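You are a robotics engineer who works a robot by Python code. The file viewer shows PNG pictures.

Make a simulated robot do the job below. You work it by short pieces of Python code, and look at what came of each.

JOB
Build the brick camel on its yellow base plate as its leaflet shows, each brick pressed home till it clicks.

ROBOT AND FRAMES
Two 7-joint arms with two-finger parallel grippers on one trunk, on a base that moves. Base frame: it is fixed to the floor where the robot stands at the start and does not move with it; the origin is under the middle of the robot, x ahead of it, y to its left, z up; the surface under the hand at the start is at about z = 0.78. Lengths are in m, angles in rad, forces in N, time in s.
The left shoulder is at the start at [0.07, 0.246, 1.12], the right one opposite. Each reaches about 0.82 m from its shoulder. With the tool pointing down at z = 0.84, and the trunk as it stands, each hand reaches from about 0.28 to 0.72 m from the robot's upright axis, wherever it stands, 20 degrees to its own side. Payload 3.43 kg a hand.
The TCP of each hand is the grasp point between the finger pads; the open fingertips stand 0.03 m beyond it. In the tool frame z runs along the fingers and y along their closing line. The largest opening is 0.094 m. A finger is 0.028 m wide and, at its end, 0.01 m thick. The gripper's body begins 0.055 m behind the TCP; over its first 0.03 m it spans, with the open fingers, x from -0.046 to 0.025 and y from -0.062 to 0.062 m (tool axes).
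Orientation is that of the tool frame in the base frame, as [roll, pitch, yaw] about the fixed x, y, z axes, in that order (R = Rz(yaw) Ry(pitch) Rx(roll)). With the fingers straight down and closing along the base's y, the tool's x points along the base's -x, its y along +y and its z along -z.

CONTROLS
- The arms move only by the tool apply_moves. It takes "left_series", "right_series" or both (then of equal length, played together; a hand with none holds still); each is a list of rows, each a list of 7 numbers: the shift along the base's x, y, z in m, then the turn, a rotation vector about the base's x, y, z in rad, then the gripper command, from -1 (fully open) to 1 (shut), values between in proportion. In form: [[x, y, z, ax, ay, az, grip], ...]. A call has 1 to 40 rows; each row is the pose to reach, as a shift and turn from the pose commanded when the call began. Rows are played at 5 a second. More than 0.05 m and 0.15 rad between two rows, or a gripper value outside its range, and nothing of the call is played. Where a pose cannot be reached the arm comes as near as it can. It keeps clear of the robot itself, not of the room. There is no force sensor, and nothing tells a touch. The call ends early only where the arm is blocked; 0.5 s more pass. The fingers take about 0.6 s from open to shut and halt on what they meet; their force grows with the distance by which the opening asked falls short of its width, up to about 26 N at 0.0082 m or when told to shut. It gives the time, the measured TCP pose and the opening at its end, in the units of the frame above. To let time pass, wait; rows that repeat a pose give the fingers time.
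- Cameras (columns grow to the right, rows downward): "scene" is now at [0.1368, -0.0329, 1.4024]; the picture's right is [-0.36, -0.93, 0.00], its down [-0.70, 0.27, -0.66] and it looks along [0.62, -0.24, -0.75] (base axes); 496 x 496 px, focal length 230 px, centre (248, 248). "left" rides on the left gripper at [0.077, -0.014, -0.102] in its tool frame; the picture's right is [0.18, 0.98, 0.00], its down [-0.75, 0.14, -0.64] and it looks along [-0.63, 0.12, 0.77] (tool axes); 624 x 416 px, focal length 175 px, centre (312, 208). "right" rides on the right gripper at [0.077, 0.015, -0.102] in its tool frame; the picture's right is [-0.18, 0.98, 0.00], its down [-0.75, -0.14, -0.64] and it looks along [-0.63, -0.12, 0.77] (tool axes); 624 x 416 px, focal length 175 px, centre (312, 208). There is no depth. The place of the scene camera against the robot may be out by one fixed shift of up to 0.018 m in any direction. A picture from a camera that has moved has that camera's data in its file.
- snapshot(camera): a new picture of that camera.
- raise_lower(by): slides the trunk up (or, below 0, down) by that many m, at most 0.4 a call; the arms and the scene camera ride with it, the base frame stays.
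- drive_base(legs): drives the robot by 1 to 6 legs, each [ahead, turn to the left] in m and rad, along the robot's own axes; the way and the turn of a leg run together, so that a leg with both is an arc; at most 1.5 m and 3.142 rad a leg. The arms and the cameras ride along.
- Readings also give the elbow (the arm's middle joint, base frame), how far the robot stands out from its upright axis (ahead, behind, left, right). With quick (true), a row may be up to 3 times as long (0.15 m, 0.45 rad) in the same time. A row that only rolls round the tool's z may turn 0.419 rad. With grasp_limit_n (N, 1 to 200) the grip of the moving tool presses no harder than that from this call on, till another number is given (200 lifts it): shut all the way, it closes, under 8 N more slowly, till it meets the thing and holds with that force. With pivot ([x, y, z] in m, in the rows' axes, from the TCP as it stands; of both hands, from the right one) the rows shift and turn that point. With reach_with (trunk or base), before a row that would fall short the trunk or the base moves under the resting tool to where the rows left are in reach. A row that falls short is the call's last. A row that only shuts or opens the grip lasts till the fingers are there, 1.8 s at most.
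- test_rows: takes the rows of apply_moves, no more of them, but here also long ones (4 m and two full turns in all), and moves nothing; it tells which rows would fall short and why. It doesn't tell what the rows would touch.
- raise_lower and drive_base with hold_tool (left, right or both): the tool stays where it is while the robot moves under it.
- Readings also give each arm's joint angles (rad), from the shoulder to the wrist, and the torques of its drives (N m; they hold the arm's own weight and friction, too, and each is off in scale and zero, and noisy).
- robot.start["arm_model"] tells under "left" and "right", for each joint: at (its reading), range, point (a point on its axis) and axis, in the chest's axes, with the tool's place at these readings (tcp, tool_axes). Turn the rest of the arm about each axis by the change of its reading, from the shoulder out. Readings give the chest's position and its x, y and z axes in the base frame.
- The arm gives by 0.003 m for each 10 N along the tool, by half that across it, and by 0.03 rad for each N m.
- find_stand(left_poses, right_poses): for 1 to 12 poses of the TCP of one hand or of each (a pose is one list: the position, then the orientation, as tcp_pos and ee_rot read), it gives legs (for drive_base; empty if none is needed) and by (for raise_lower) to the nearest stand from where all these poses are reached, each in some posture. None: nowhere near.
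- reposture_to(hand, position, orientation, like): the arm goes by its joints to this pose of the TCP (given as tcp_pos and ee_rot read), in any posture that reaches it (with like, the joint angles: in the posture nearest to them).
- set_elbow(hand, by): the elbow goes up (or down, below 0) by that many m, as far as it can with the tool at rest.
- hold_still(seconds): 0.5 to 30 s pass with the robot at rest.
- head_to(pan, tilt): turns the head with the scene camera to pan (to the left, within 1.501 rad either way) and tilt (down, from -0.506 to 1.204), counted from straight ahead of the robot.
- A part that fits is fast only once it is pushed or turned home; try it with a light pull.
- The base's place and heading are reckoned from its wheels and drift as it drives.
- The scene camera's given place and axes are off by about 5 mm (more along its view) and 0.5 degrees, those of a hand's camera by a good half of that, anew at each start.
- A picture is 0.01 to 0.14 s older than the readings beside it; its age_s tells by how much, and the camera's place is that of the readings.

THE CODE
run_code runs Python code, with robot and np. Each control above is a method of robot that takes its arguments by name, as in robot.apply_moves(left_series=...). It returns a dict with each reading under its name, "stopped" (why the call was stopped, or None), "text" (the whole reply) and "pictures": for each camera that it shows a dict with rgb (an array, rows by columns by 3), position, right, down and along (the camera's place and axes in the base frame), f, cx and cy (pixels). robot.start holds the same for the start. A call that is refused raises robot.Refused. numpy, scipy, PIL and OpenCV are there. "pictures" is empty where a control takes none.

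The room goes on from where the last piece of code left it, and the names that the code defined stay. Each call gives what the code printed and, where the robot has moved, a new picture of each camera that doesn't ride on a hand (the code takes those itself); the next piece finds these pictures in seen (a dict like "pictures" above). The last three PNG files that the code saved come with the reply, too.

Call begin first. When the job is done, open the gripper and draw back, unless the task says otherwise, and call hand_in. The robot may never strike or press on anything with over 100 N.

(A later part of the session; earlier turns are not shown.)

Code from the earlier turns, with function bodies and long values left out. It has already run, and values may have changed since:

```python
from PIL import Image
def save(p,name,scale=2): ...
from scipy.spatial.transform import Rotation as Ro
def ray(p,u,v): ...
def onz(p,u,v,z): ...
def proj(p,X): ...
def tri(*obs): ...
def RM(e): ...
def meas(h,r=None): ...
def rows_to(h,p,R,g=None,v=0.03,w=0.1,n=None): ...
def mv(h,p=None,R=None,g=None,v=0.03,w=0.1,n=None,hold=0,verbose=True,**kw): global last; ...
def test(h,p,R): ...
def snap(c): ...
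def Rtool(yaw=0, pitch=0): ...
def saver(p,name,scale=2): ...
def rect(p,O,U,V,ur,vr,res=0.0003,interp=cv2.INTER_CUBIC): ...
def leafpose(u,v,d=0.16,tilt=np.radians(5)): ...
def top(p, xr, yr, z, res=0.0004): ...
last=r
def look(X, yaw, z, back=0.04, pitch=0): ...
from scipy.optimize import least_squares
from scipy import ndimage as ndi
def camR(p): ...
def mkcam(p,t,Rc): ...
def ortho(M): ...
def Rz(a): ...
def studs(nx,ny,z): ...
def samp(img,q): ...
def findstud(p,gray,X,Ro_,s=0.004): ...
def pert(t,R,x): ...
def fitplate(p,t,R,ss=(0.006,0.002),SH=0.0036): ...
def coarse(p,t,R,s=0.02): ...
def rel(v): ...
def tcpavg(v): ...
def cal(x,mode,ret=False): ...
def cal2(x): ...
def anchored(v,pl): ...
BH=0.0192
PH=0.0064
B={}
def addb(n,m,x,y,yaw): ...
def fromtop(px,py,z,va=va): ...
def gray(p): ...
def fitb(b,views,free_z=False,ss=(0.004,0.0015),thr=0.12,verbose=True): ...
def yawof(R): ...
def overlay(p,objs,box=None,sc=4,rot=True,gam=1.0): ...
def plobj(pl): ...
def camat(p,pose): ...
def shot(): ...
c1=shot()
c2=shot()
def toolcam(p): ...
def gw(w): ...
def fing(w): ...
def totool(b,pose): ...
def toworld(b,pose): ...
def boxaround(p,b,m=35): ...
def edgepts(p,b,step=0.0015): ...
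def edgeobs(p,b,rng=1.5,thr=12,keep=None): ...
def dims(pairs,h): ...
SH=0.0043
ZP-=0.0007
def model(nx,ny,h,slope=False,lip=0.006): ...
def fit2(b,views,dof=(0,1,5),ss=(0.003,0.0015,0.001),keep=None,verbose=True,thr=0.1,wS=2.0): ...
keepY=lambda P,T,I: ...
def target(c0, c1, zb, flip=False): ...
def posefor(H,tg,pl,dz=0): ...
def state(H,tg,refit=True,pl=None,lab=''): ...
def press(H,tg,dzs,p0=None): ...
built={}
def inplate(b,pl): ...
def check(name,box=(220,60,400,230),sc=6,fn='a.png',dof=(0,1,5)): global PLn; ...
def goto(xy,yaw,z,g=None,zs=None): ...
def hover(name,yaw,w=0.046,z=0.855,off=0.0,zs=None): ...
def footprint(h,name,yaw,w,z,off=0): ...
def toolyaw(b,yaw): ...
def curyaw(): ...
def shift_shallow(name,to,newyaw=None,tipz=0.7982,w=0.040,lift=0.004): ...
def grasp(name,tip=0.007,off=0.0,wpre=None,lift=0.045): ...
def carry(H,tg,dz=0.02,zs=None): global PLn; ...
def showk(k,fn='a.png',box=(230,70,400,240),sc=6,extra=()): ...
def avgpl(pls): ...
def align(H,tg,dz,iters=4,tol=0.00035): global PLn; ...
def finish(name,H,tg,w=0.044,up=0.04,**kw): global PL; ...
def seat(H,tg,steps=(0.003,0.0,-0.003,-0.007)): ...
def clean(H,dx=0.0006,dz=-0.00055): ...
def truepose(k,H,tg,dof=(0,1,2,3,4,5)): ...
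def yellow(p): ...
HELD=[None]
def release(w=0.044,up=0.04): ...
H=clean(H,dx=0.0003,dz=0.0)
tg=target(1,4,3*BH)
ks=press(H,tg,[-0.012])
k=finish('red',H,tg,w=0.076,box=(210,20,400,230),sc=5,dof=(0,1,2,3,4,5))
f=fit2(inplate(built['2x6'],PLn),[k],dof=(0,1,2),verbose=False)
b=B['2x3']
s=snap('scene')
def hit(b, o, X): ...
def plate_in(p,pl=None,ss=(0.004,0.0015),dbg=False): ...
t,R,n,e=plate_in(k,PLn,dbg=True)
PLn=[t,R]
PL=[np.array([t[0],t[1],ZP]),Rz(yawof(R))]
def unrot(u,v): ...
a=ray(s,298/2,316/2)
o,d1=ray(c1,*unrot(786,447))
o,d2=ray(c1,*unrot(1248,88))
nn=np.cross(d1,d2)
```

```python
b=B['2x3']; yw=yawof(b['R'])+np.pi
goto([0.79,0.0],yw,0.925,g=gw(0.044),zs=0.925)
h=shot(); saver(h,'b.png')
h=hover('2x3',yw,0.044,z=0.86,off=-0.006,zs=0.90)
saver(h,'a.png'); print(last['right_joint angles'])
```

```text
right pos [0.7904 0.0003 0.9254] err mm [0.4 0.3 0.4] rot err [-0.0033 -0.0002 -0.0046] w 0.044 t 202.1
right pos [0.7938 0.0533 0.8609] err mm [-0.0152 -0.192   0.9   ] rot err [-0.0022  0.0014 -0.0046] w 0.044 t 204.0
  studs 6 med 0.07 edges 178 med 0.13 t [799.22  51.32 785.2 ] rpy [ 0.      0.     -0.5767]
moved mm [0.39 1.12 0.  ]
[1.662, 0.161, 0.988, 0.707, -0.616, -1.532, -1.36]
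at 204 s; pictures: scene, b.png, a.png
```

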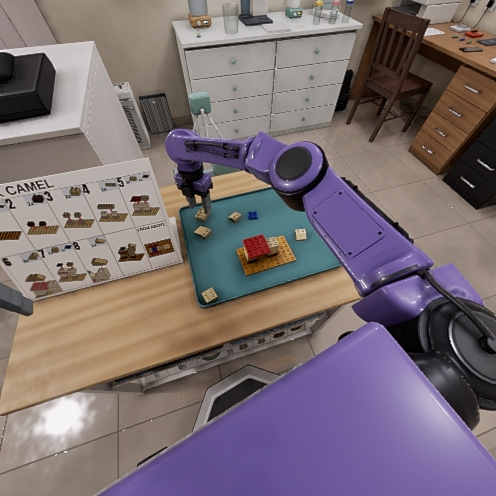

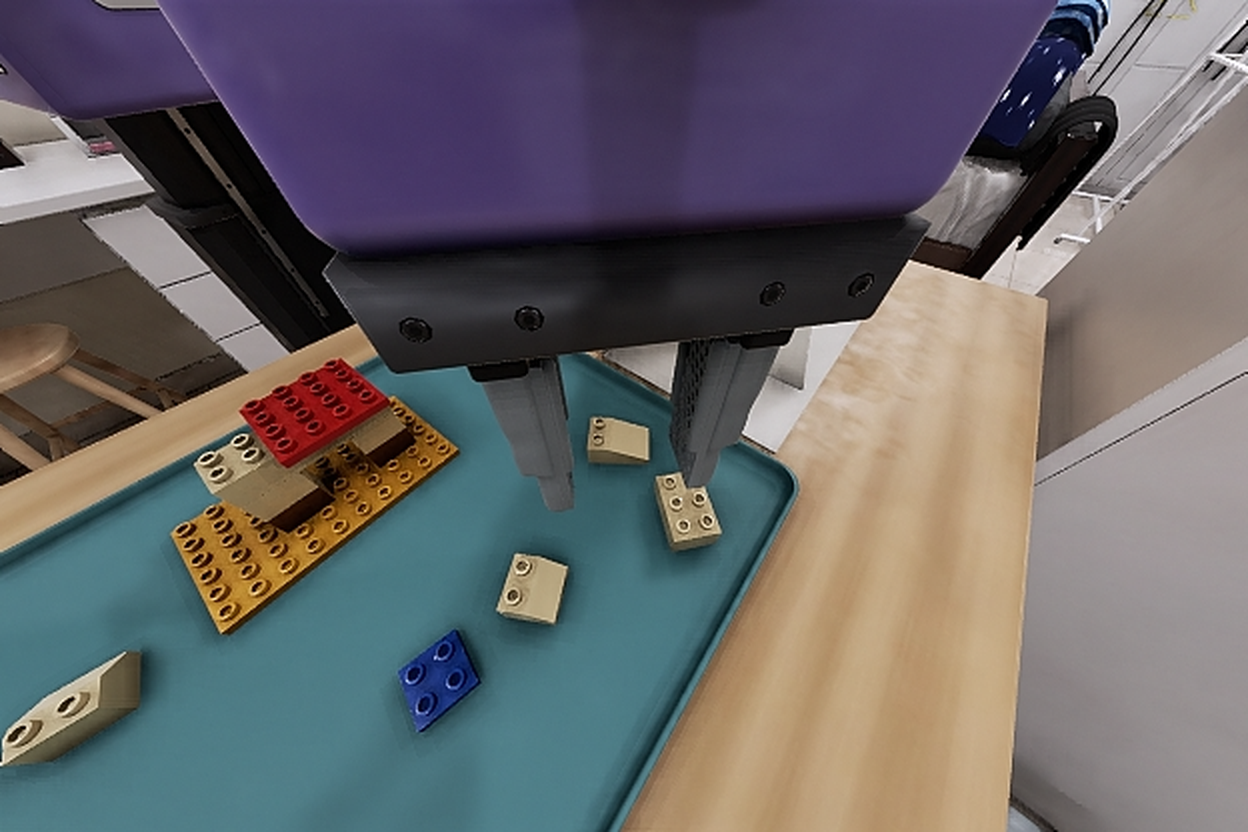

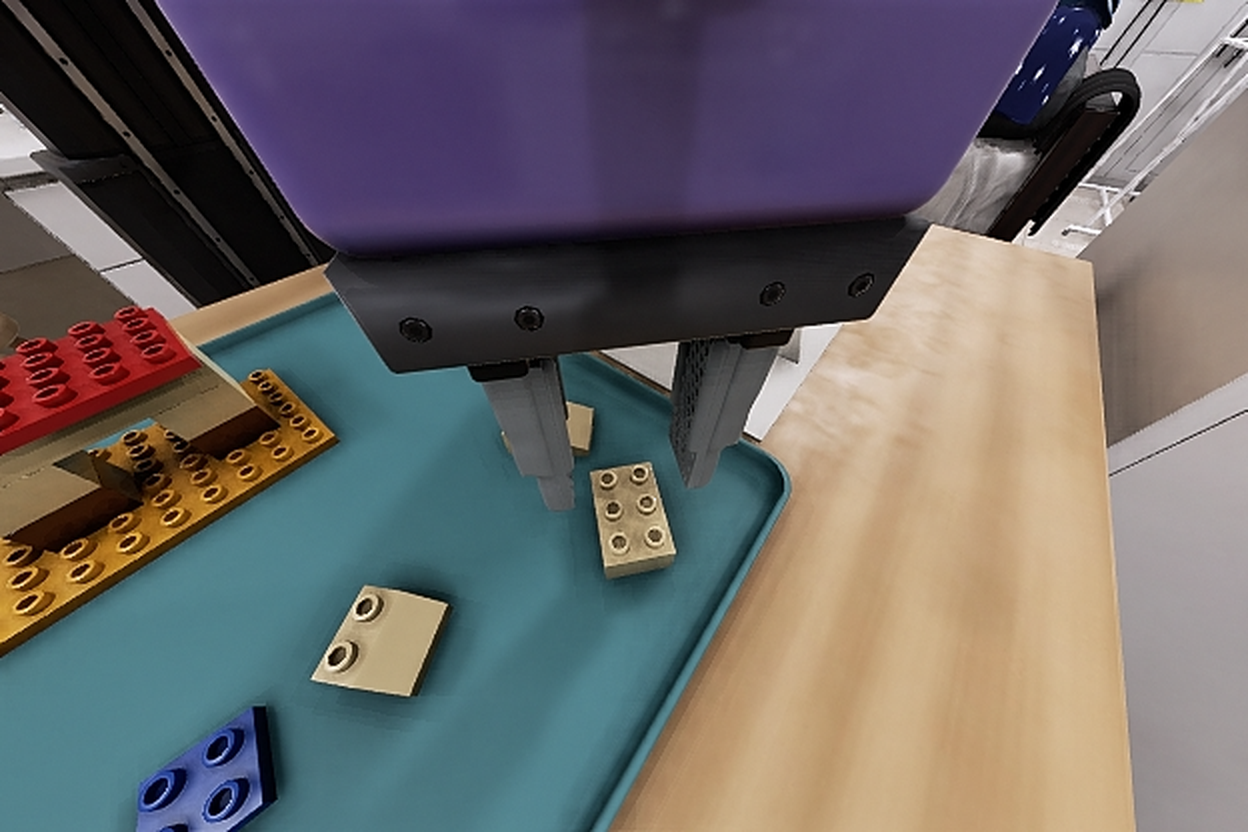

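```python
H,H5=grasp('2x3',tip=0.008,off=-0.006,lift=0.06)
H=clean(H,dx=0.0005,dz=-0.0005); HELD[0]=H; tg=target(5,7,3*BH)
goto([0.76,-0.02],curyaw(),0.93,zs=0.93)
k=carry(H,tg,zs=0.93)
tgo=(tg[0]+[0.0012,0,0],tg[1])
k=align(H,tgo,0.009,tol=0.0005); showk(k,extra=['2x6','red'],box=(210,50,400,250),sc=5); truepose(k,H,tg)
```

```text
right pos [0.7944 0.0541 0.8221] err mm [ 0.2116 -0.4935 -1.0964] rot err [-0.0022  0.0014  0.0007] w 0.044 t 206.0
  studs 6 med 0.06 edges 48 med 0.13 t [798.79  51.39 785.2 ] rpy [ 0.      0.     -0.5859]
right pos [0.794  0.0544 0.822 ] err mm [-0.1884 -0.1935 -1.1964] rot err [-0.0022  0.0014  0.0007] w 0.0307 t 208.5
  studs 6 med 0.08 edges 48 med 0.14 t [ 5.42  0.2  38.  ] rpy [ 3.1416  0.     -0.0014]
right pos [0.7956 0.0541 0.8819] err mm [ 1.4116 -0.4935 -1.2964] rot err [-0.0013  0.0009 -0.0003] w 0.0307 t 210.9
  studs 6 med 0.17 edges 44 med 0.15 t [ 5.37  0.19 38.  ] rpy [3.1416 0.     0.0003]
  studs 6 med 0.05 edges 45 med 0.13 t [ 5.37  0.22 37.79] rpy [ 3.1416 -0.0082  0.0008]
right pos [ 0.7622 -0.0205  0.9282] err mm [ 2.2 -0.5 -1.8] rot err [-0.0013  0.0009 -0.0003] w 0.0307 t 213.8
right pos [ 0.6071 -0.1427  0.9061] err mm [ 0.8885 -0.3916 -0.5964] rot err [-0.0002  0.0016 -0.0016] w 0.0307 t 217.1
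 brick-target mm [ 0.01 -0.66 18.85] rot [ 0.004 -0.002 -0.005] | in-hand shift [-0.23 -0.04  0.  ] | plate app. [0.24 0.17 1.18] -1.4205 n 25 e 0.04
 brick-target mm [-0.73  0.2  10.07] rot [ 0.001 -0.002  0.003] | in-hand shift [-0.24 -0.04  0.  ] | plate app. [ 0.17 -0.45  0.16] -1.4236 n 24 e 0.04
 brick-target mm [ 0.79 -0.09  9.21] rot [0.002 0.003 0.004] | in-hand shift [-0.24 -0.05  0.  ] | plate app. [0.16 0.46 0.39] -1.4261 n 24 e 0.04
 brick-target mm [-0.4   0.49  8.98] rot [ 0.     0.001 -0.005] | in-hand shift [-0.22 -0.05  0.  ] | plate app. [-0.36 -0.48  0.58] -1.4183 n 24 e 0.03
   free fit vs target [0.39 0.43 8.78] [-0.0055  0.0062 -0.0013]
at 219 s; pictures: scene, g.png, a.png
```

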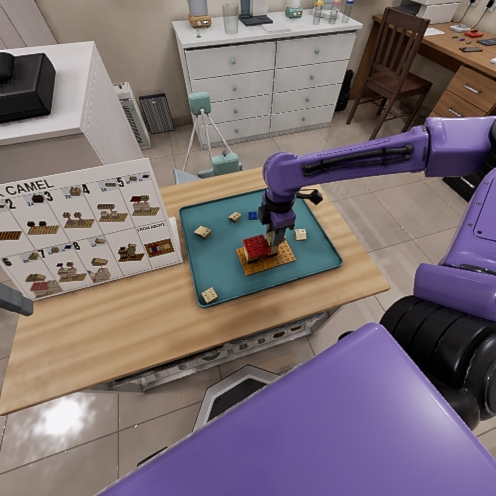

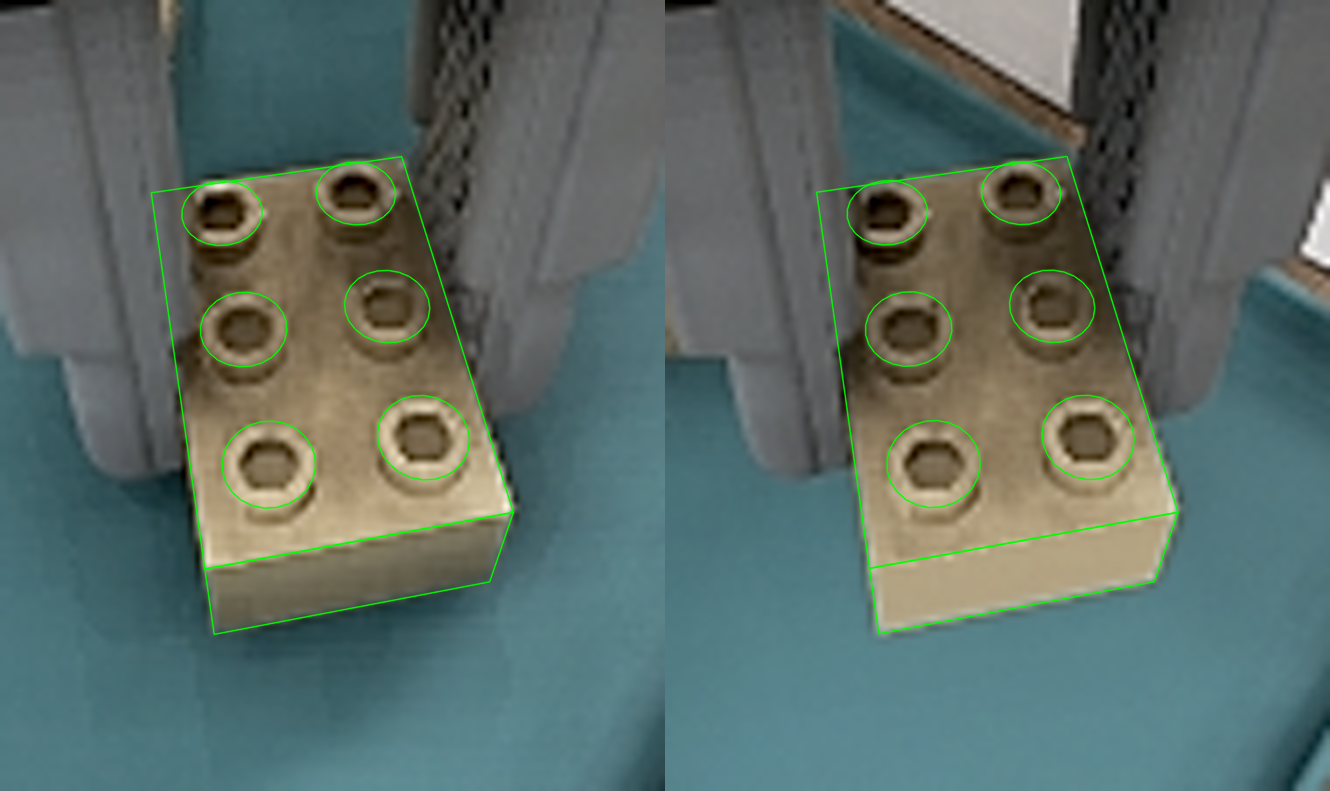

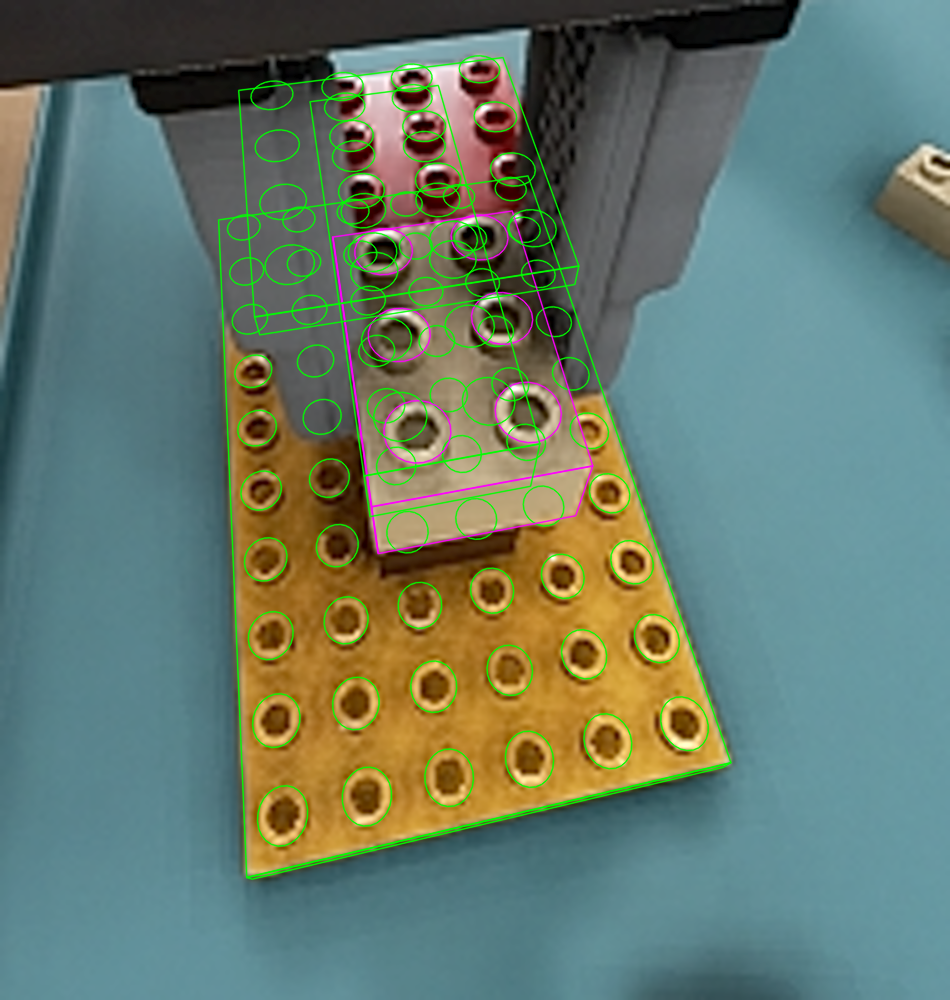

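```python
PLn=avgpl([PLn,k['pl']])
p,R=posefor(H,tgo,PLn,0.0052); mv('right',p,R,v=0.002,hold=1,verbose=False); k=state(H,tg)
PLn=avgpl([PLn,PLn,k['pl']])
p,R=posefor(H,(tg[0]+[0.0002,0,0],tg[1]),PLn,0.0052); mv('right',p,R,v=0.002,hold=1,verbose=False); k=state(H,tg)
if k['d'][2]<0.0063 and np.abs(k['d'][:2]).max()<0.0009:
    ok,ks=seat(H,tg); print(ok); truepose(ks[-1],H,tg)
Image.fromarray(np.hstack([overlay(k,[],(240,90,380,230),5,gam=0.8) for k in (k,ks[-1])])).save('a.png')
```

```text
brick-target mm [ 1.48 -0.65  5.56] rot [ 0.003 -0.002  0.002] | in-hand shift [-0.24 -0.04  0.  ] | plate app. [0.39 0.25 0.26] -1.4227 n 23 e 0.04
 brick-target mm [0.26 0.11 5.4 ] rot [ 0.    -0.     0.005] | in-hand shift [-0.23 -0.04  0.  ] | plate app. [0.03 0.01 0.28] -1.426 n 23 e 0.03
cmd 3.0 brick-target mm [-0.39 -0.29  3.47] rot [ 0.002 -0.003  0.   ] | in-hand shift [-0.24 -0.04  0.  ] | plate app. [ 0.28 -0.44  0.07] -1.4216 n 24 e 0.04
     torques [13.84, -6.51, 6.39, -2.52, -0.13, 0.13, 0.18] w 0.0307 z read 3.4
cmd 0.0 brick-target mm [-0.35 -0.02  2.9 ] rot [ 0.001 -0.004 -0.003] | in-hand shift [-0.23 -0.04  0.  ] | plate app. [ 0.05 -0.41 -2.35] -1.4186 n 21 e 0.03
     torques [11.7, -6.3, 6.16, -1.88, 0.17, 0.2, 0.12] w 0.0307 z read 2.3
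cmd -3.0 brick-target mm [-0.16 -0.13  1.17] rot [ 0.004 -0.001 -0.002] | in-hand shift [-0.24 -0.03  0.  ] | plate app. [ 0.01 -0.4  -3.69] -1.4198 n 21 e 0.03
     torques [10.37, -6.22, 4.94, -1.22, 0.21, 0.18, 0.06] w 0.0307 z read -0.1
cmd -7.0 brick-target mm [ 0.27  0.03 -0.3 ] rot [ 0.     0.008 -0.001] | in-hand shift [-0.24 -0.04  0.  ] | plate app. [ 0.07 -0.43 -6.41] -1.4201 n 24 e 0.05
     torques [7.54, -6.32, 3.86, -0.25, 0.37, 0.5, 0.09] w 0.0307 z read 0.1
True
   free fit vs target [-0.13 -0.08 -0.54] [-0.0074  0.0114  0.0024]
at 224 s; pictures: scene, a.png
```

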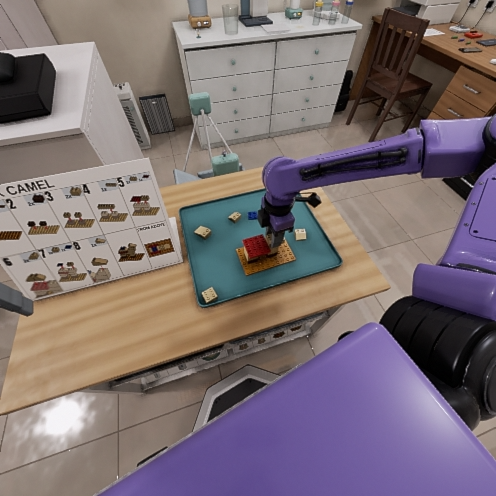

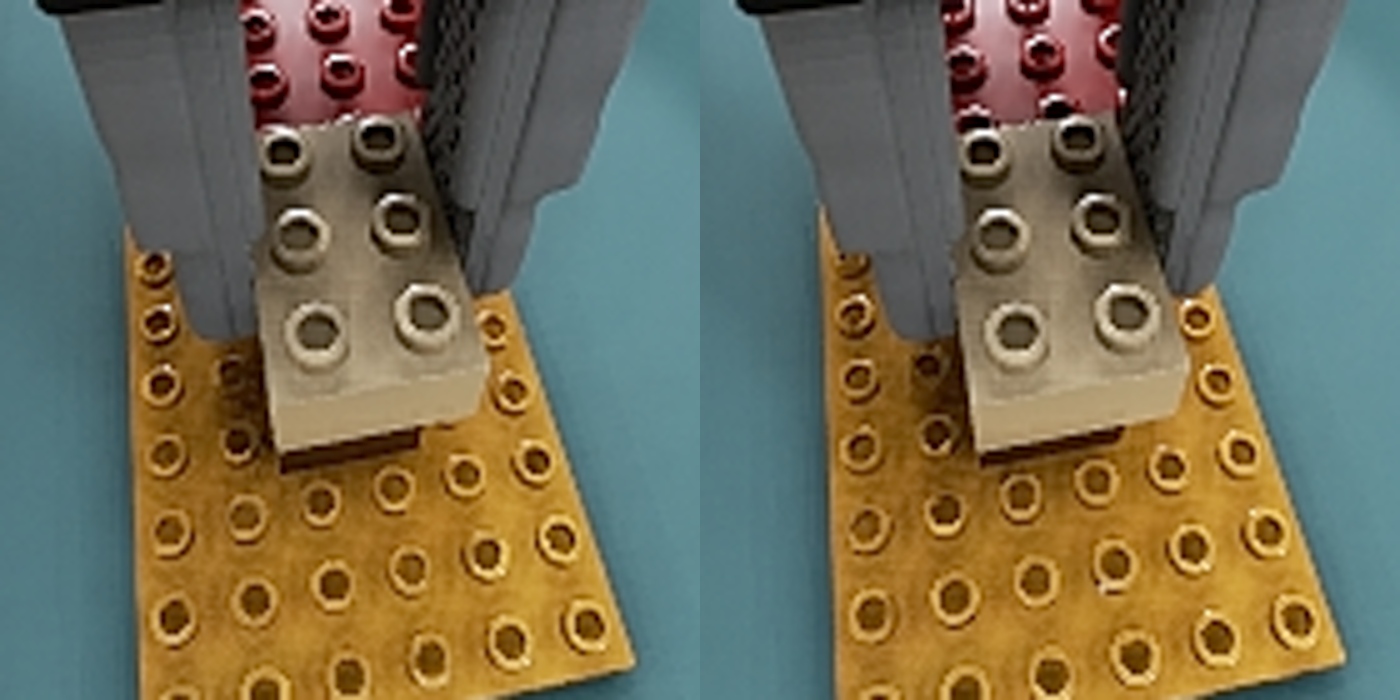

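```python
ks=press(H,tg,[-0.009]); truepose(ks[-1],H,tg)
k=finish('2x3',H,tg,box=(210,40,400,250),sc=5,dof=(0,1,2,5)); plate_in(k,PLn,dbg=True)
b=B['slB']; yw=yawof(b['R'])-np.pi
h=hover('slB',yw,0.044,z=0.858,off=-0.002,zs=0.935)
Image.fromarray(overlay(h,[B['slB']],(200,70,420,230),6,gam=0.8)).save('b.png')
```

```text
cmd -9.0 brick-target mm [-0.04  0.03 -0.31] rot [ 0.001  0.001 -0.001] | in-hand shift [-0.23 -0.05  0.  ] | plate app. [ 0.06 -0.38 -8.24] -1.4201 n 21 e 0.04
     torques [4.89, -6.4, 2.84, 0.17, 0.4, 0.78, 0.06] w 0.0307 z read 0.1
   free fit vs target [-0.47 -0.1  -0.58] [-0.0083  0.0054  0.0022]
right pos [ 0.6076 -0.1435  0.9272] err mm [ 0.6387 -0.8549  0.5664] rot err [0.0011 0.0012 0.0025] w 0.0439 t 228.4
plate [ 0.8  -1.23  0.61] -1.421 42 0.06 | 2x3 off mm [-0.31 -0.01 -0.63] [ 0.     0.    -0.001]
    None 26 [-0.01  0.01] [0.08 0.09]
    red 10 [ 0.05 -0.01] [0.13 0.09]
    2x3 6 [-0.01  0.  ] [0.08 0.03]
right pos [ 0.656  -0.2515  0.8581] err mm [ 2.0049 -0.9227  0.1   ] rot err [-0.0045  0.0013 -0.0033] w 0.0439 t 233.5
  studs 2 med 0.13 edges 107 med 0.14 t [ 651.73 -249.32  785.2 ] rpy [0.     0.     3.0754]
moved mm [-0.27  1.11  0.  ]
at 234 s; pictures: scene, a.png, b.png
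```

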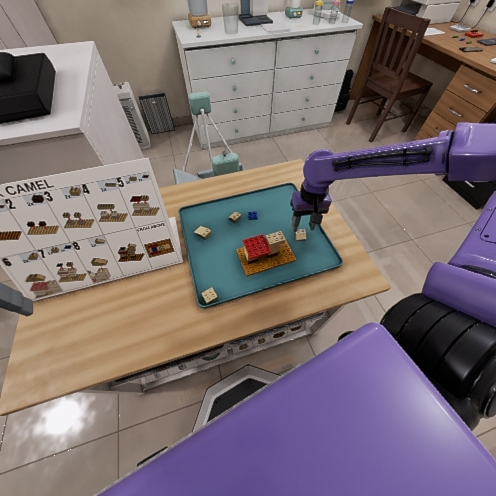

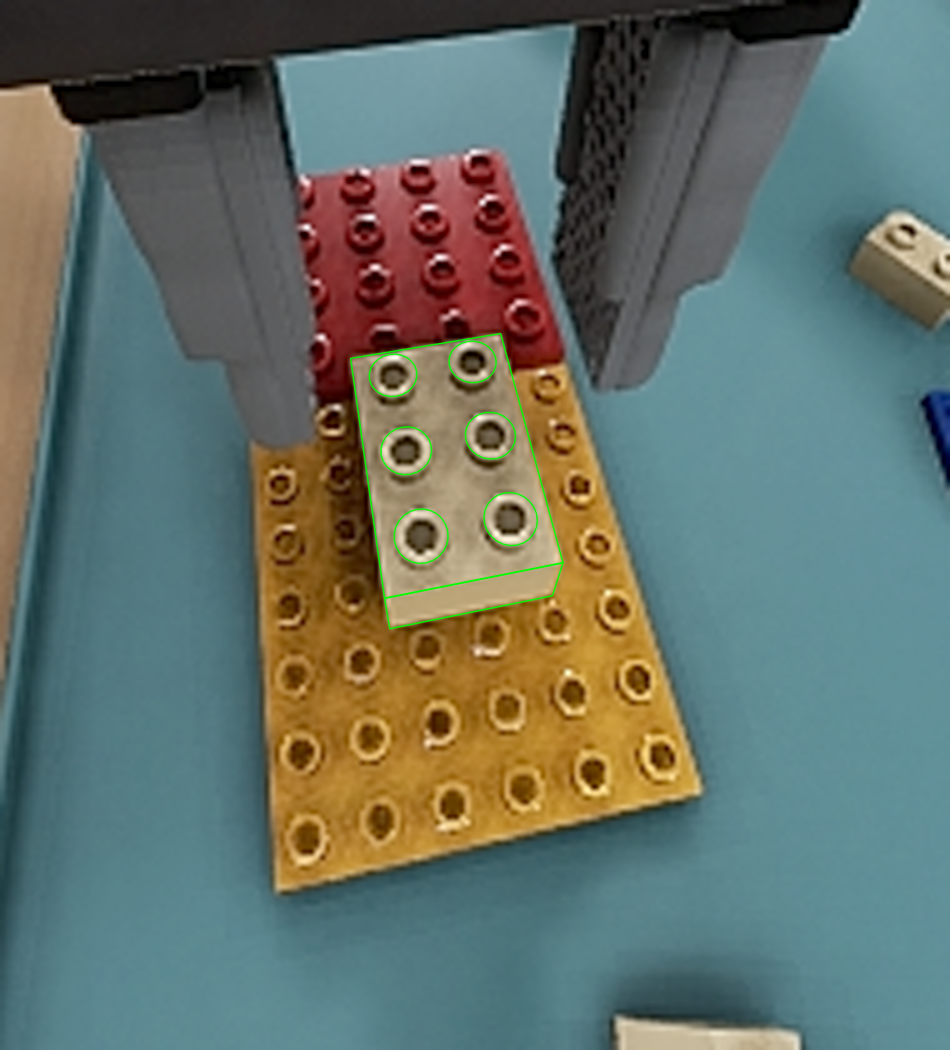

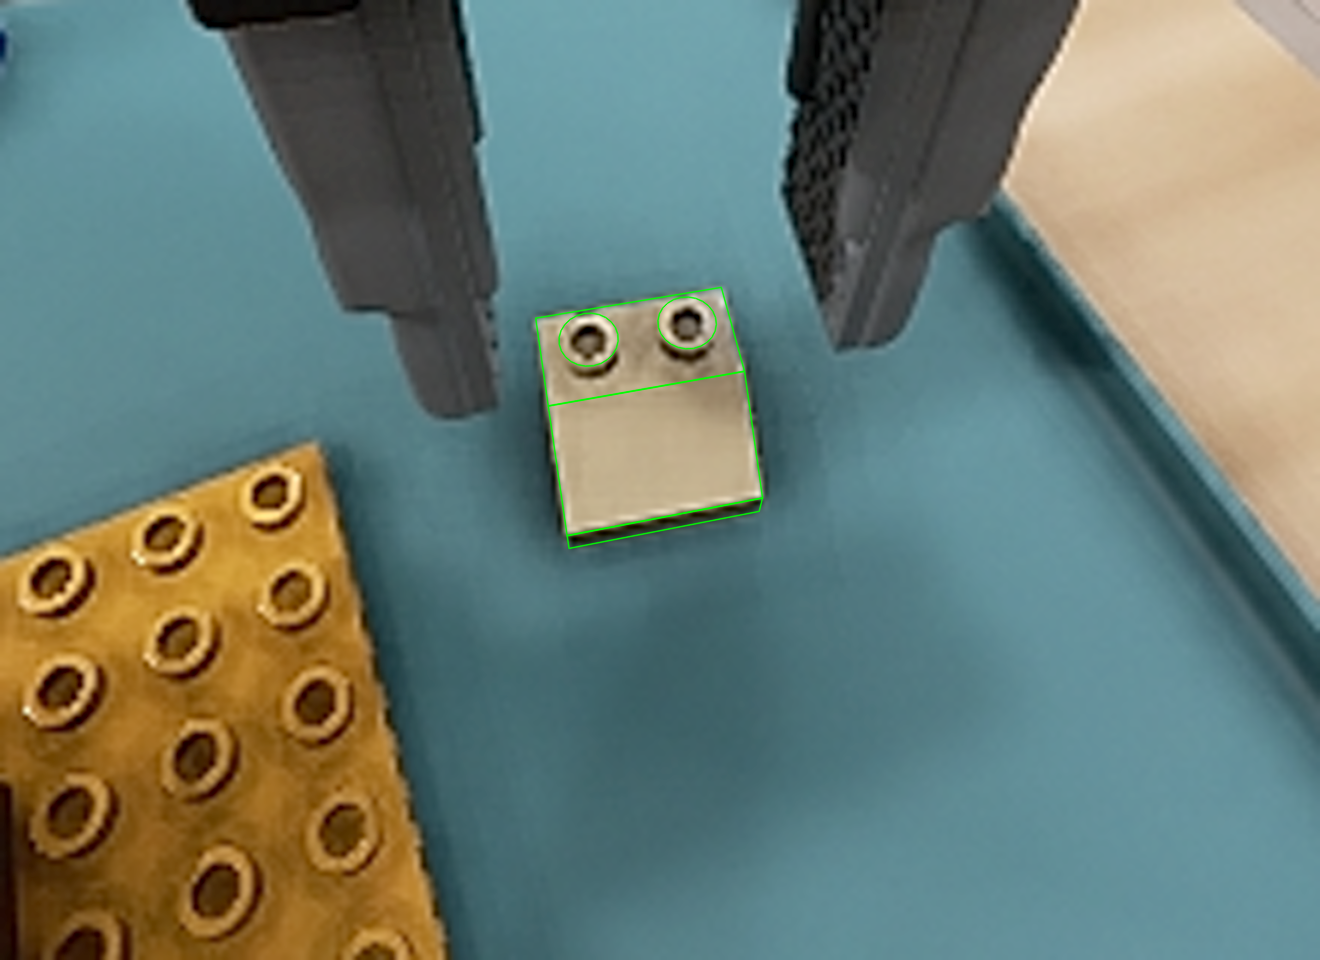

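```python
H,H5=grasp('slB',tip=0.0065,off=-0.002,lift=0.06)
H=clean(H,dx=0.0005,dz=-0.0005); HELD[0]=H; tg=target(3,4,3*BH+PH)
k=carry(H,tg,dz=0.024,zs=0.94)
tgo=(tg[0]+[-0.0014,0,0],tg[1])
k=align(H,tgo,0.016,tol=0.0006,iters=3); showk(k,extra=['2x3','red'],box=(210,20,400,230),sc=5); truepose(k,H,tg)
```

```text
right pos [ 0.6546 -0.251   0.8215] err mm [ 0.8704 -1.5433 -0.1964] rot err [-0.0027 -0.0018 -0.0004] w 0.0439 t 235.4
  studs 2 med 0.13 edges 55 med 0.25 t [ 651.89 -249.27  785.2 ] rpy [0.     0.     3.0713]
right pos [ 0.6547 -0.2511  0.8211] err mm [ 0.9704 -1.6433 -0.5964] rot err [-0.0007 -0.002  -0.0004] w 0.0306 t 238.0
  studs 2 med 0.24 edges 58 med 0.22 t [ 1.37  0.68 36.5 ] rpy [3.1416 0.     0.0067]
right pos [ 0.6538 -0.2505  0.8821] err mm [ 0.0704 -1.0433  0.4036] rot err [-0.0007 -0.001  -0.0004] w 0.0306 t 240.5
  studs 2 med 0.41 edges 51 med 0.18 t [ 1.29  0.94 36.5 ] rpy [3.1416 0.     0.0149]
  studs 1 med 0.45 edges 55 med 0.09 t [-0.02 -0.23 41.28] rpy [-3.1399  0.0797  0.0095]
right pos [ 0.6025 -0.1091  0.9159] err mm [ 0.7731 -1.0941  0.3036] rot err [ 0.0015 -0.0034 -0.004 ] w 0.0306 t 245.4
 brick-target mm [ 0.24  0.21 23.82] rot [ 0.003  0.002 -0.008] | in-hand shift [-0.08 -0.02  0.  ] | plate app. [-0.33  0.01  0.21] -1.4129 n 28 e 0.04
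 brick-target mm [ 0.39 -0.01 15.69] rot [0.003 0.002 0.001] | in-hand shift [-0.08  0.05  0.  ] | plate app. [-0.58  0.22  0.55] -1.4141 n 25 e 0.03
   free fit vs target [-1.58  0.09 14.52] [ 0.0032 -0.0159 -0.0095]
at 246 s; pictures: scene, g.png, a.png
```

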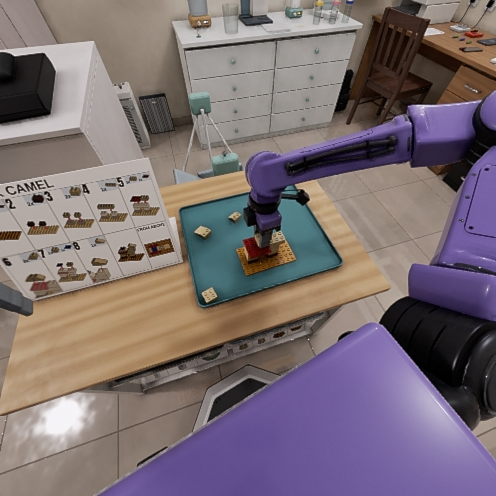

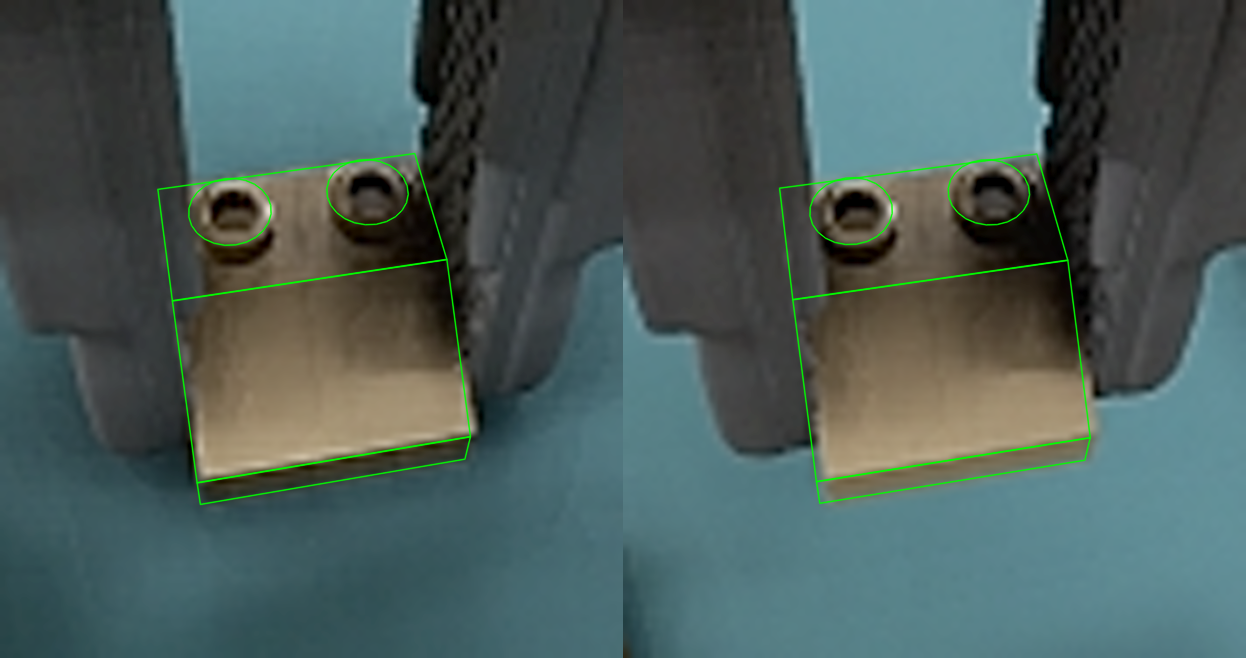

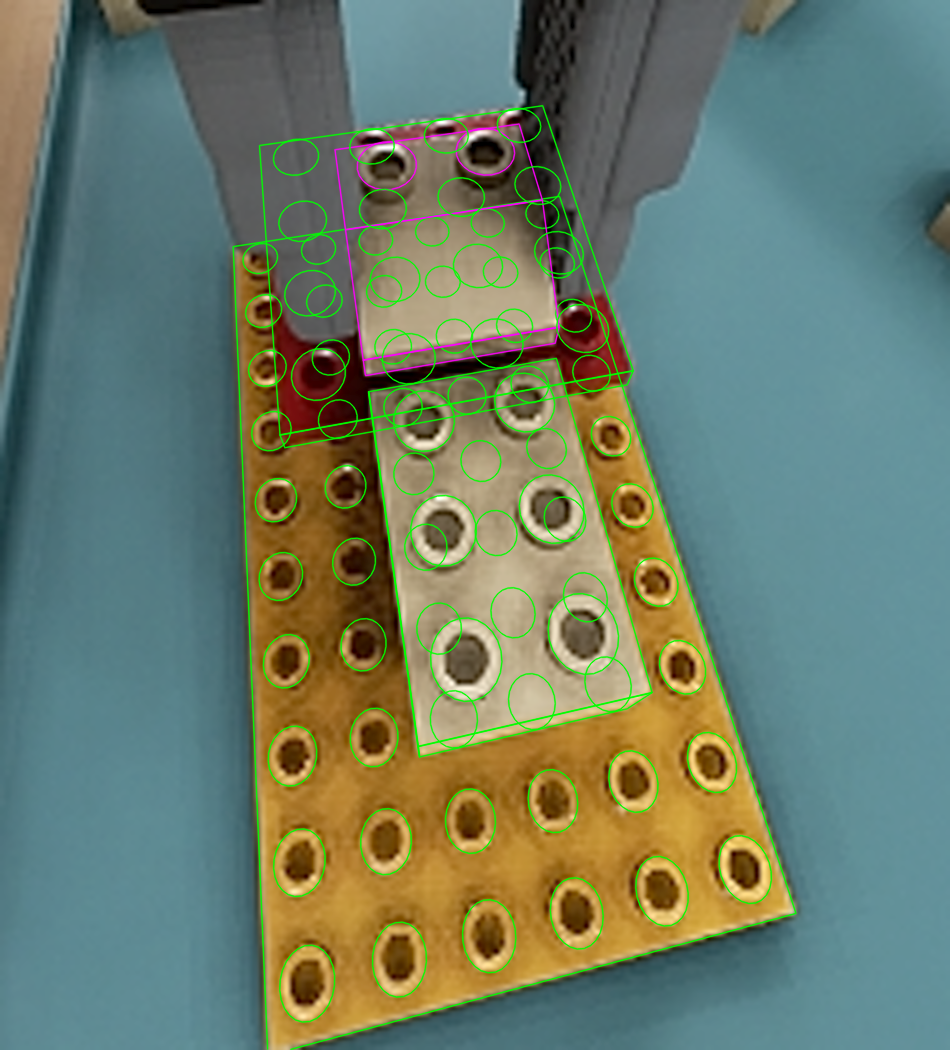

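```python
def side_in(H,tg,tgo,bias=0.0):
    global PLn
    p,R=posefor(H,tgo,PLn,0.0056); mv('right',p,R,v=0.003,hold=1,verbose=False); k=state(H,tg)
    if k['d'][2]>0.0072: print('held up'); return False,k
    PLn=avgpl([PLn,k['pl']])
    for i in range(3):
        p,R=posefor(H,(tg[0]+[bias,0,0],tg[1]),PLn,0.0056); mv('right',p,R,v=0.002,hold=1,verbose=False); k=state(H,tg)
        if np.abs(k['d'][:2]).max()<0.0006: break
        PLn=avgpl([PLn,k['pl']])
    return np.abs(k['d'][:2]).max()<0.0009,k
PLn=avgpl([PLn,k['pl']])
ok,k=side_in(H,tg,tgo,-0.0001)
if ok:
    ok,ks=seat(H,tg); print(ok); truepose(ks[-1],H,tg)
Image.fromarray(np.hstack([overlay(k,[],(240,90,380,230),5,gam=0.8) for k in (k,ks[-1])])).save('a.png')
```

```text
brick-target mm [-1.01  0.36  5.69] rot [0.003 0.002 0.001] | in-hand shift [-0.03  0.04  0.  ] | plate app. [-1.04  0.27  0.34] -1.4146 n 26 e 0.03
 brick-target mm [-0.08  0.04  5.23] rot [-0.006 -0.002  0.001] | in-hand shift [0.08 0.04 0.  ] | plate app. [-0.38  0.41  0.7 ] -1.4151 n 29 e 0.03
cmd 3.0 brick-target mm [-0.14  0.05  3.56] rot [-0.005 -0.001  0.002] | in-hand shift [0.01 0.01 0.  ] | plate app. [-0.5   0.29 -0.22] -1.4159 n 24 e 0.04
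     torques [14.34, -4.77, 6.29, -2.86, -0.06, 0.21, 0.12] w 0.0306 z read 3.8
cmd 0.0 brick-target mm [-0.11  0.06  3.28] rot [-0.002 -0.001  0.002] | in-hand shift [0.01 0.06 0.  ] | plate app. [-0.67  0.28 -2.94] -1.4156 n 24 e 0.04
     torques [11.56, -5.31, 5.3, -2.46, 0.05, 0.27, 0.17] w 0.0306 z read 3.3
cmd -3.0 brick-target mm [-0.17  0.08  1.12] rot [-0.004 -0.003  0.002] | in-hand shift [-0.03  0.02  0.  ] | plate app. [-0.61  0.34 -3.81] -1.416 n 23 e 0.03
     torques [10.88, -5.23, 4.85, -1.82, 0.13, 0.28, 0.16] w 0.0306 z read 0.1
cmd -7.0 brick-target mm [-0.1   0.1   0.24] rot [ 0.002 -0.     0.002] | in-hand shift [-0.11  0.14  0.  ] | plate app. [-0.96  0.2  -6.88] -1.4161 n 23 e 0.03
     torques [7.17, -4.68, 3.63, -0.36, 0.11, 0.43, 0.2] w 0.0306 z read -0.9
True
   free fit vs target [-0.94  1.02 -0.64] [ 0.0567  0.0068 -0.0503]
at 251 s; pictures: scene, a.png
```

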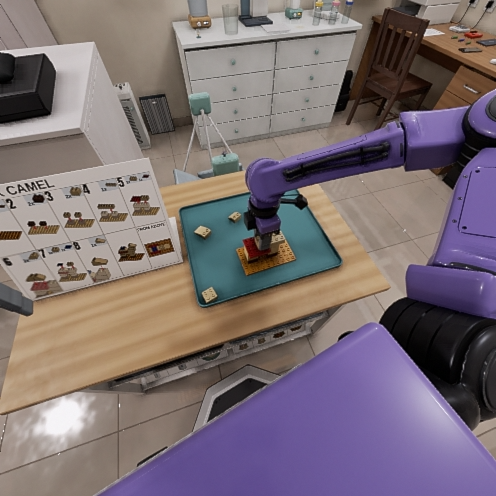

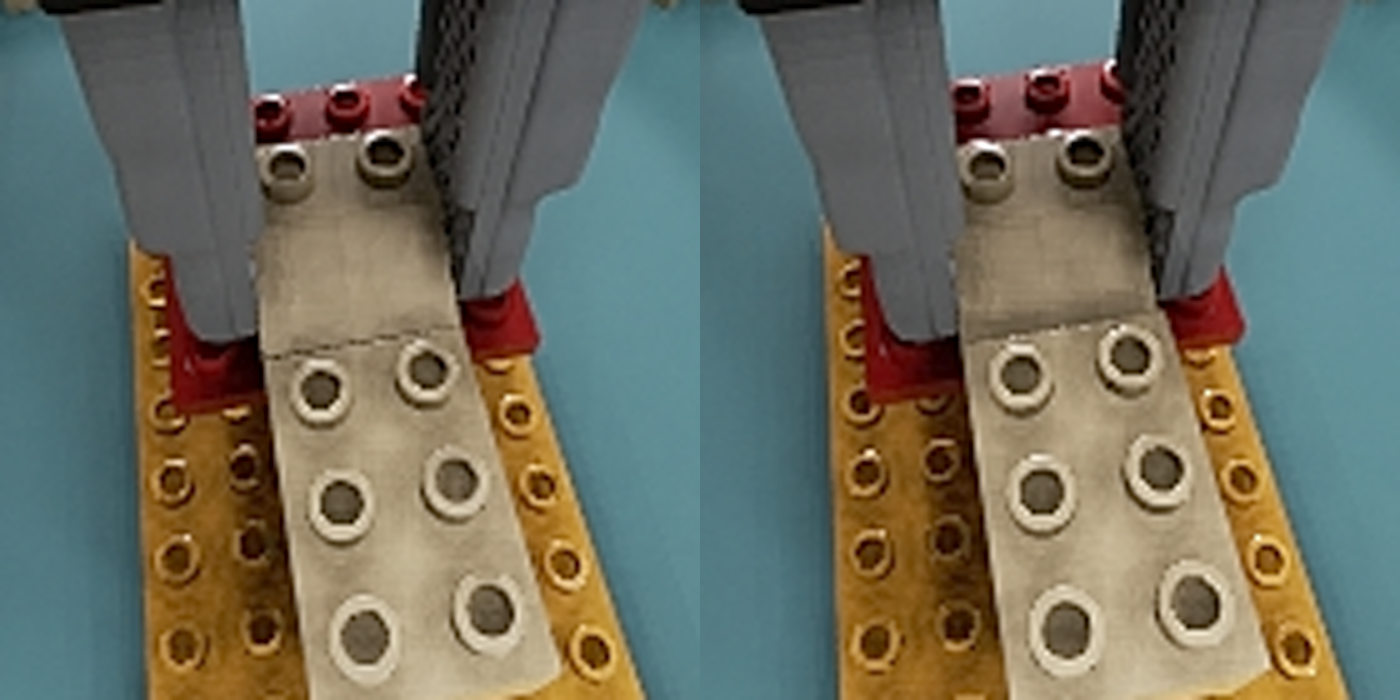

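```python
ks=press(H,tg,[-0.009])
k=finish('slB',H,tg,box=(210,40,400,250),sc=5,dof=(0,1,2,5)); plate_in(k,PLn,dbg=True)
b=B['slA']; yw=yawof(b['R'])
h=hover('slA',yw,0.044,z=0.858,off=-0.0005,zs=0.94)
Image.fromarray(overlay(h,[B['slA']],(200,70,420,230),6,gam=0.8)).save('b.png')
```

```text
cmd -9.0 brick-target mm [-0.1   0.11  0.19] rot [0.002 0.001 0.002] | in-hand shift [-0.09  0.15  0.  ] | plate app. [-0.99  0.12 -8.81] -1.4157 n 23 e 0.03
     torques [4.79, -5.85, 2.62, -0.26, 0.26, 0.76, 0.1] w 0.0306 z read -0.9
right pos [ 0.602  -0.1079  0.9312] err mm [ 0.6645 -0.6724 -0.181 ] rot err [ 0.0049 -0.0053 -0.0039] w 0.0437 t 255.5
plate [-0.93  0.24  0.02] -1.4159 36 0.04 | slB off mm [-0.4   0.04 -0.49] [ 0.    -0.    -0.003]
    None 21 [-0. -0.] [0.03 0.07]
    slB 2 [-0.    0.01] [0.07 0.01]
    red 7 [ 0.05 -0.03] [0.06 0.08]
    2x3 6 [-0.02  0.01] [0.04 0.04]
right pos [ 0.7692 -0.0547  0.8563] err mm [ 1.0023  0.0217 -1.7   ] rot err [ 0.0001 -0.0012  0.0003] w 0.0437 t 259.9
  studs 2 med 0.1 edges 134 med 0.13 t [768.43 -53.52 785.2 ] rpy [0.     0.     0.6612]
moved mm [-0.16  0.9   0.  ]
at 260 s; pictures: scene, a.png, b.png
```

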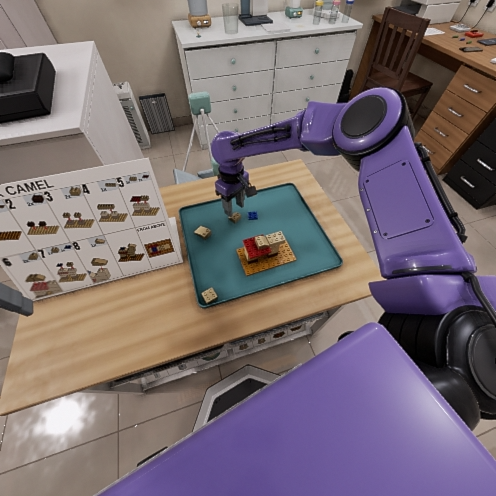

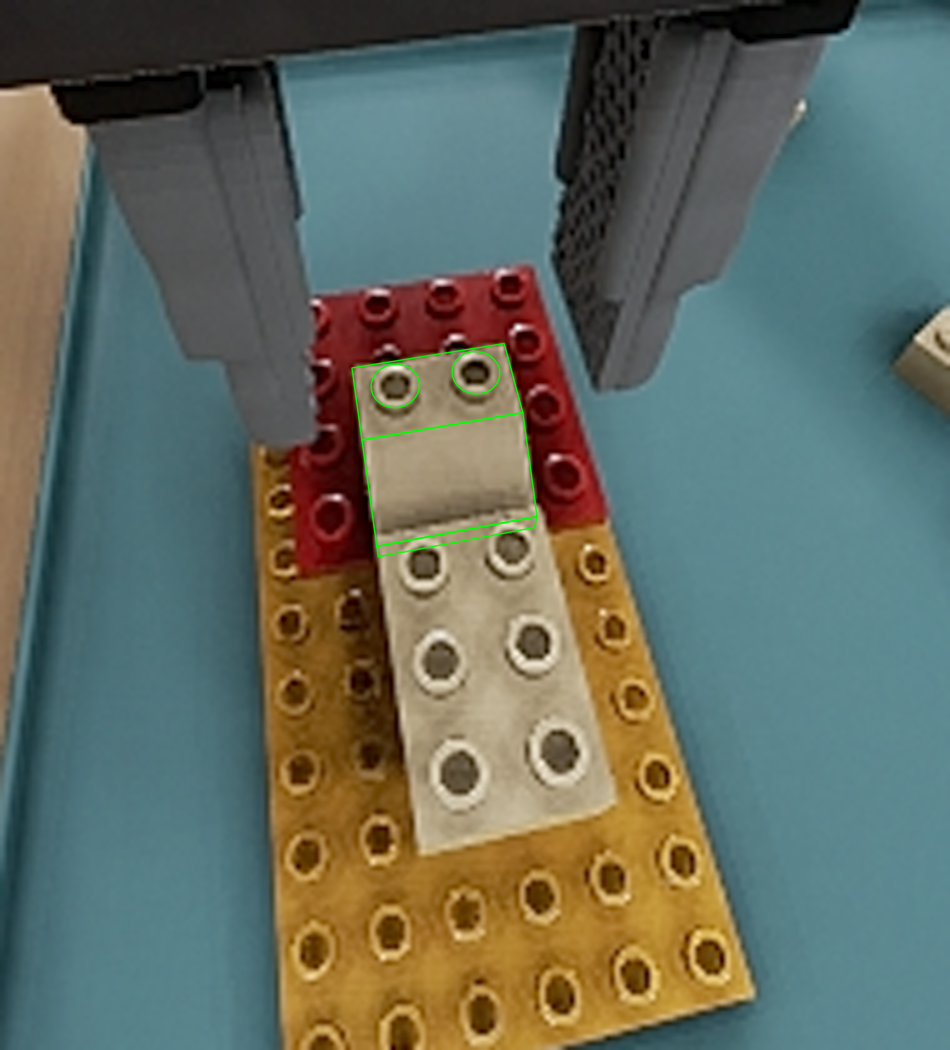

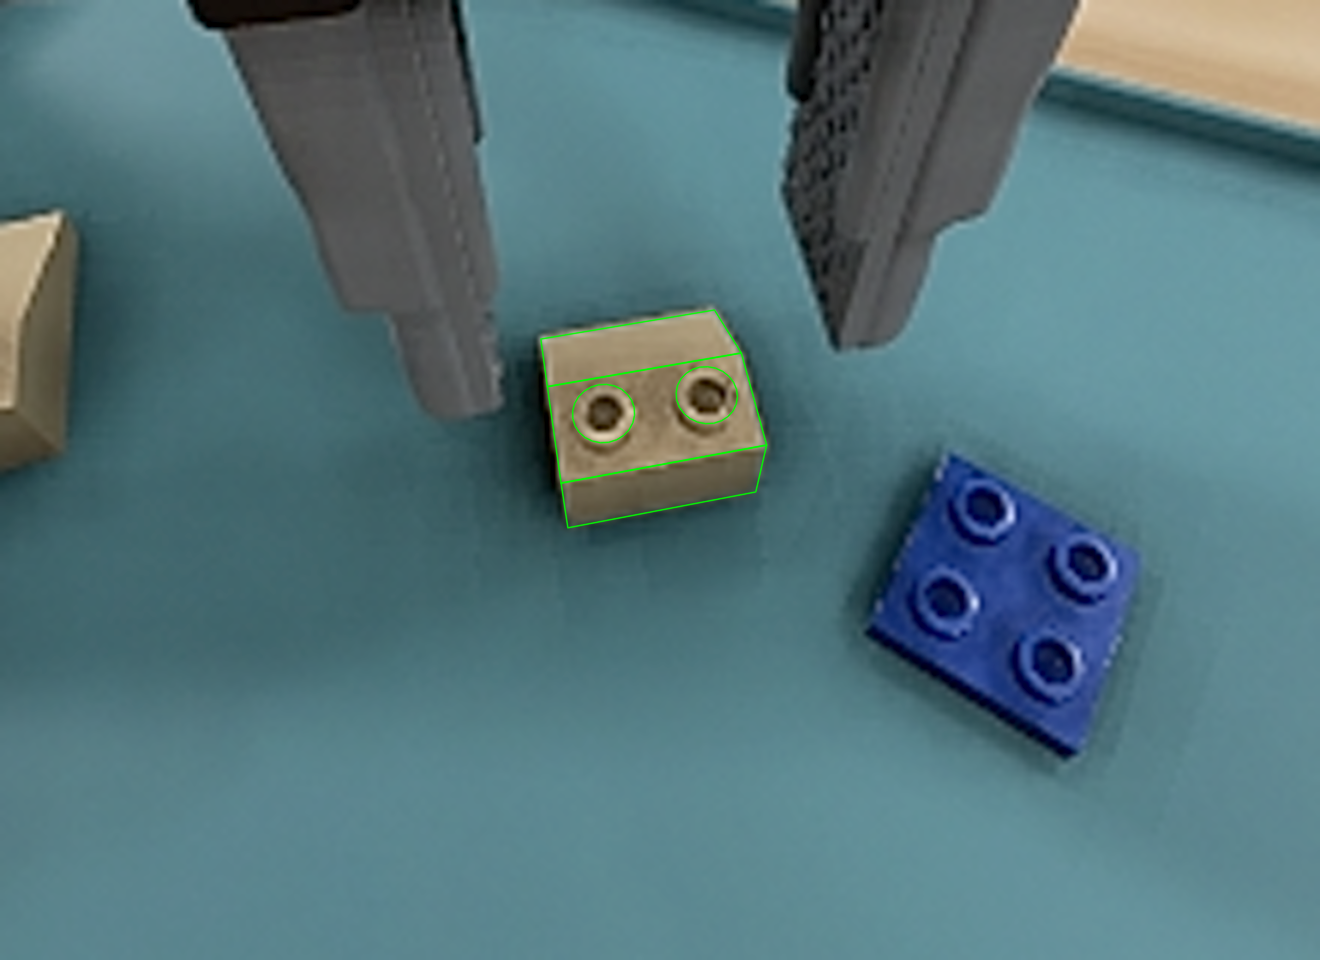

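```python
H,H5=grasp('slA',tip=0.0065,off=0.0005,lift=0.06)
H=clean(H,dx=0.0005,dz=-0.0005); HELD[0]=H; tg=target(1,2,3*BH+PH,flip=True); print(H)
k=carry(H,tg,dz=0.032,zs=0.945)
tgo=(tg[0]+[-0.0014,0,0],tg[1])
k=align(H,tgo,0.023,tol=0.0006,iters=3); showk(k,extra=['2x3','slB'],box=(210,20,400,230),sc=5); truepose(k,H,tg)
```

```text
right pos [ 0.7696 -0.0528  0.8217] err mm [0.7761 0.413  0.0036] rot err [ 0.0001 -0.0012 -0.0036] w 0.0437 t 261.7
  studs 2 med 0.08 edges 60 med 0.27 t [768.53 -53.6  785.2 ] rpy [0.     0.     0.6604]
right pos [ 0.7686 -0.0528  0.8226] err mm [-0.2239  0.413   0.9036] rot err [ 0.0001 -0.0012 -0.0036] w 0.0308 t 264.3
  studs 2 med 0.1 edges 62 med 0.26 t [ 0.23  0.11 36.5 ] rpy [-3.1416  0.     -3.1396]
right pos [ 0.7695 -0.0528  0.8819] err mm [0.6761 0.413  0.2036] rot err [ 0.0001 -0.0012 -0.0036] w 0.0308 t 266.6
  studs 2 med 0.17 edges 64 med 0.19 t [ 0.11  0.12 36.5 ] rpy [-3.1416  0.     -3.1416]
  studs 2 med 0.19 edges 64 med 0.18 t [ 0.48  0.21 35.8 ] rpy [3.1416 0.     3.1395]
{'m': {'S': array([[-0.008 , -0.008 ,  0.0235],
       [-0.008 ,  0.008 ,  0.0235]]), 'V': array([[-0.0158, -0.0158,  0.    ],
       [ 0.0158, -0.0158,  0.    ],
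       [ 0.0158, -0.0158,  0.006 ],
       [ 0.    , -0.0158,  0.0192],
       [-0.0158, -0.0158,  0.0192],
       [-0.0158,  0.0158,  0.    ],
       [ 0.0158,  0.0158,  0.    ],
       [ 0.0158,  0.0158,  0.006 ],
       [ 0.    ,  0.0158,  0.0192],
       [-0.0158,  0.0158,  0.0192]]), 'F': [[0, 1, 2, 3, 4], [9, 8, 7, 6, 5], [0, 5, 6, 1], [1, 6, 7, 2], [2, 7, 8, 3], [3, 8, 9, 4], [4, 9, 5, 0]], 'h': 0.0192, 'nx': 2, 'ny': 2, 'slope': True}, 't': array([0.0006, 0.0003, 0.036 ]), 'R': array([[-1.,  0.,  0.],
       [ 0.,  1.,  0.],
       [ 0.,  0., -1.]])}
right pos [ 0.595  -0.0785  0.9223] err mm [-0.9571 -1.1734 -1.2964] rot err [-0.0029 -0.001  -0.0011] w 0.0308 t 270.6
 brick-target mm [ 0.52 -0.95 31.55] rot [ 0.    -0.001  0.003] | in-hand shift [-0.17 -0.03  0.  ] | plate app. [0.7  0.76 0.39] -1.4188 n 25 e 0.06
 brick-target mm [-0.48  0.05 23.58] rot [ 0.001 -0.     0.002] | in-hand shift [-0.21  0.    0.  ] | plate app. [ 0.57  0.28 -0.2 ] -1.4206 n 22 e 0.06
   free fit vs target [-1.58 -2.39 24.8 ] [-0.0849  0.0107  0.0496]
at 271 s; pictures: scene, g.png, a.png
```

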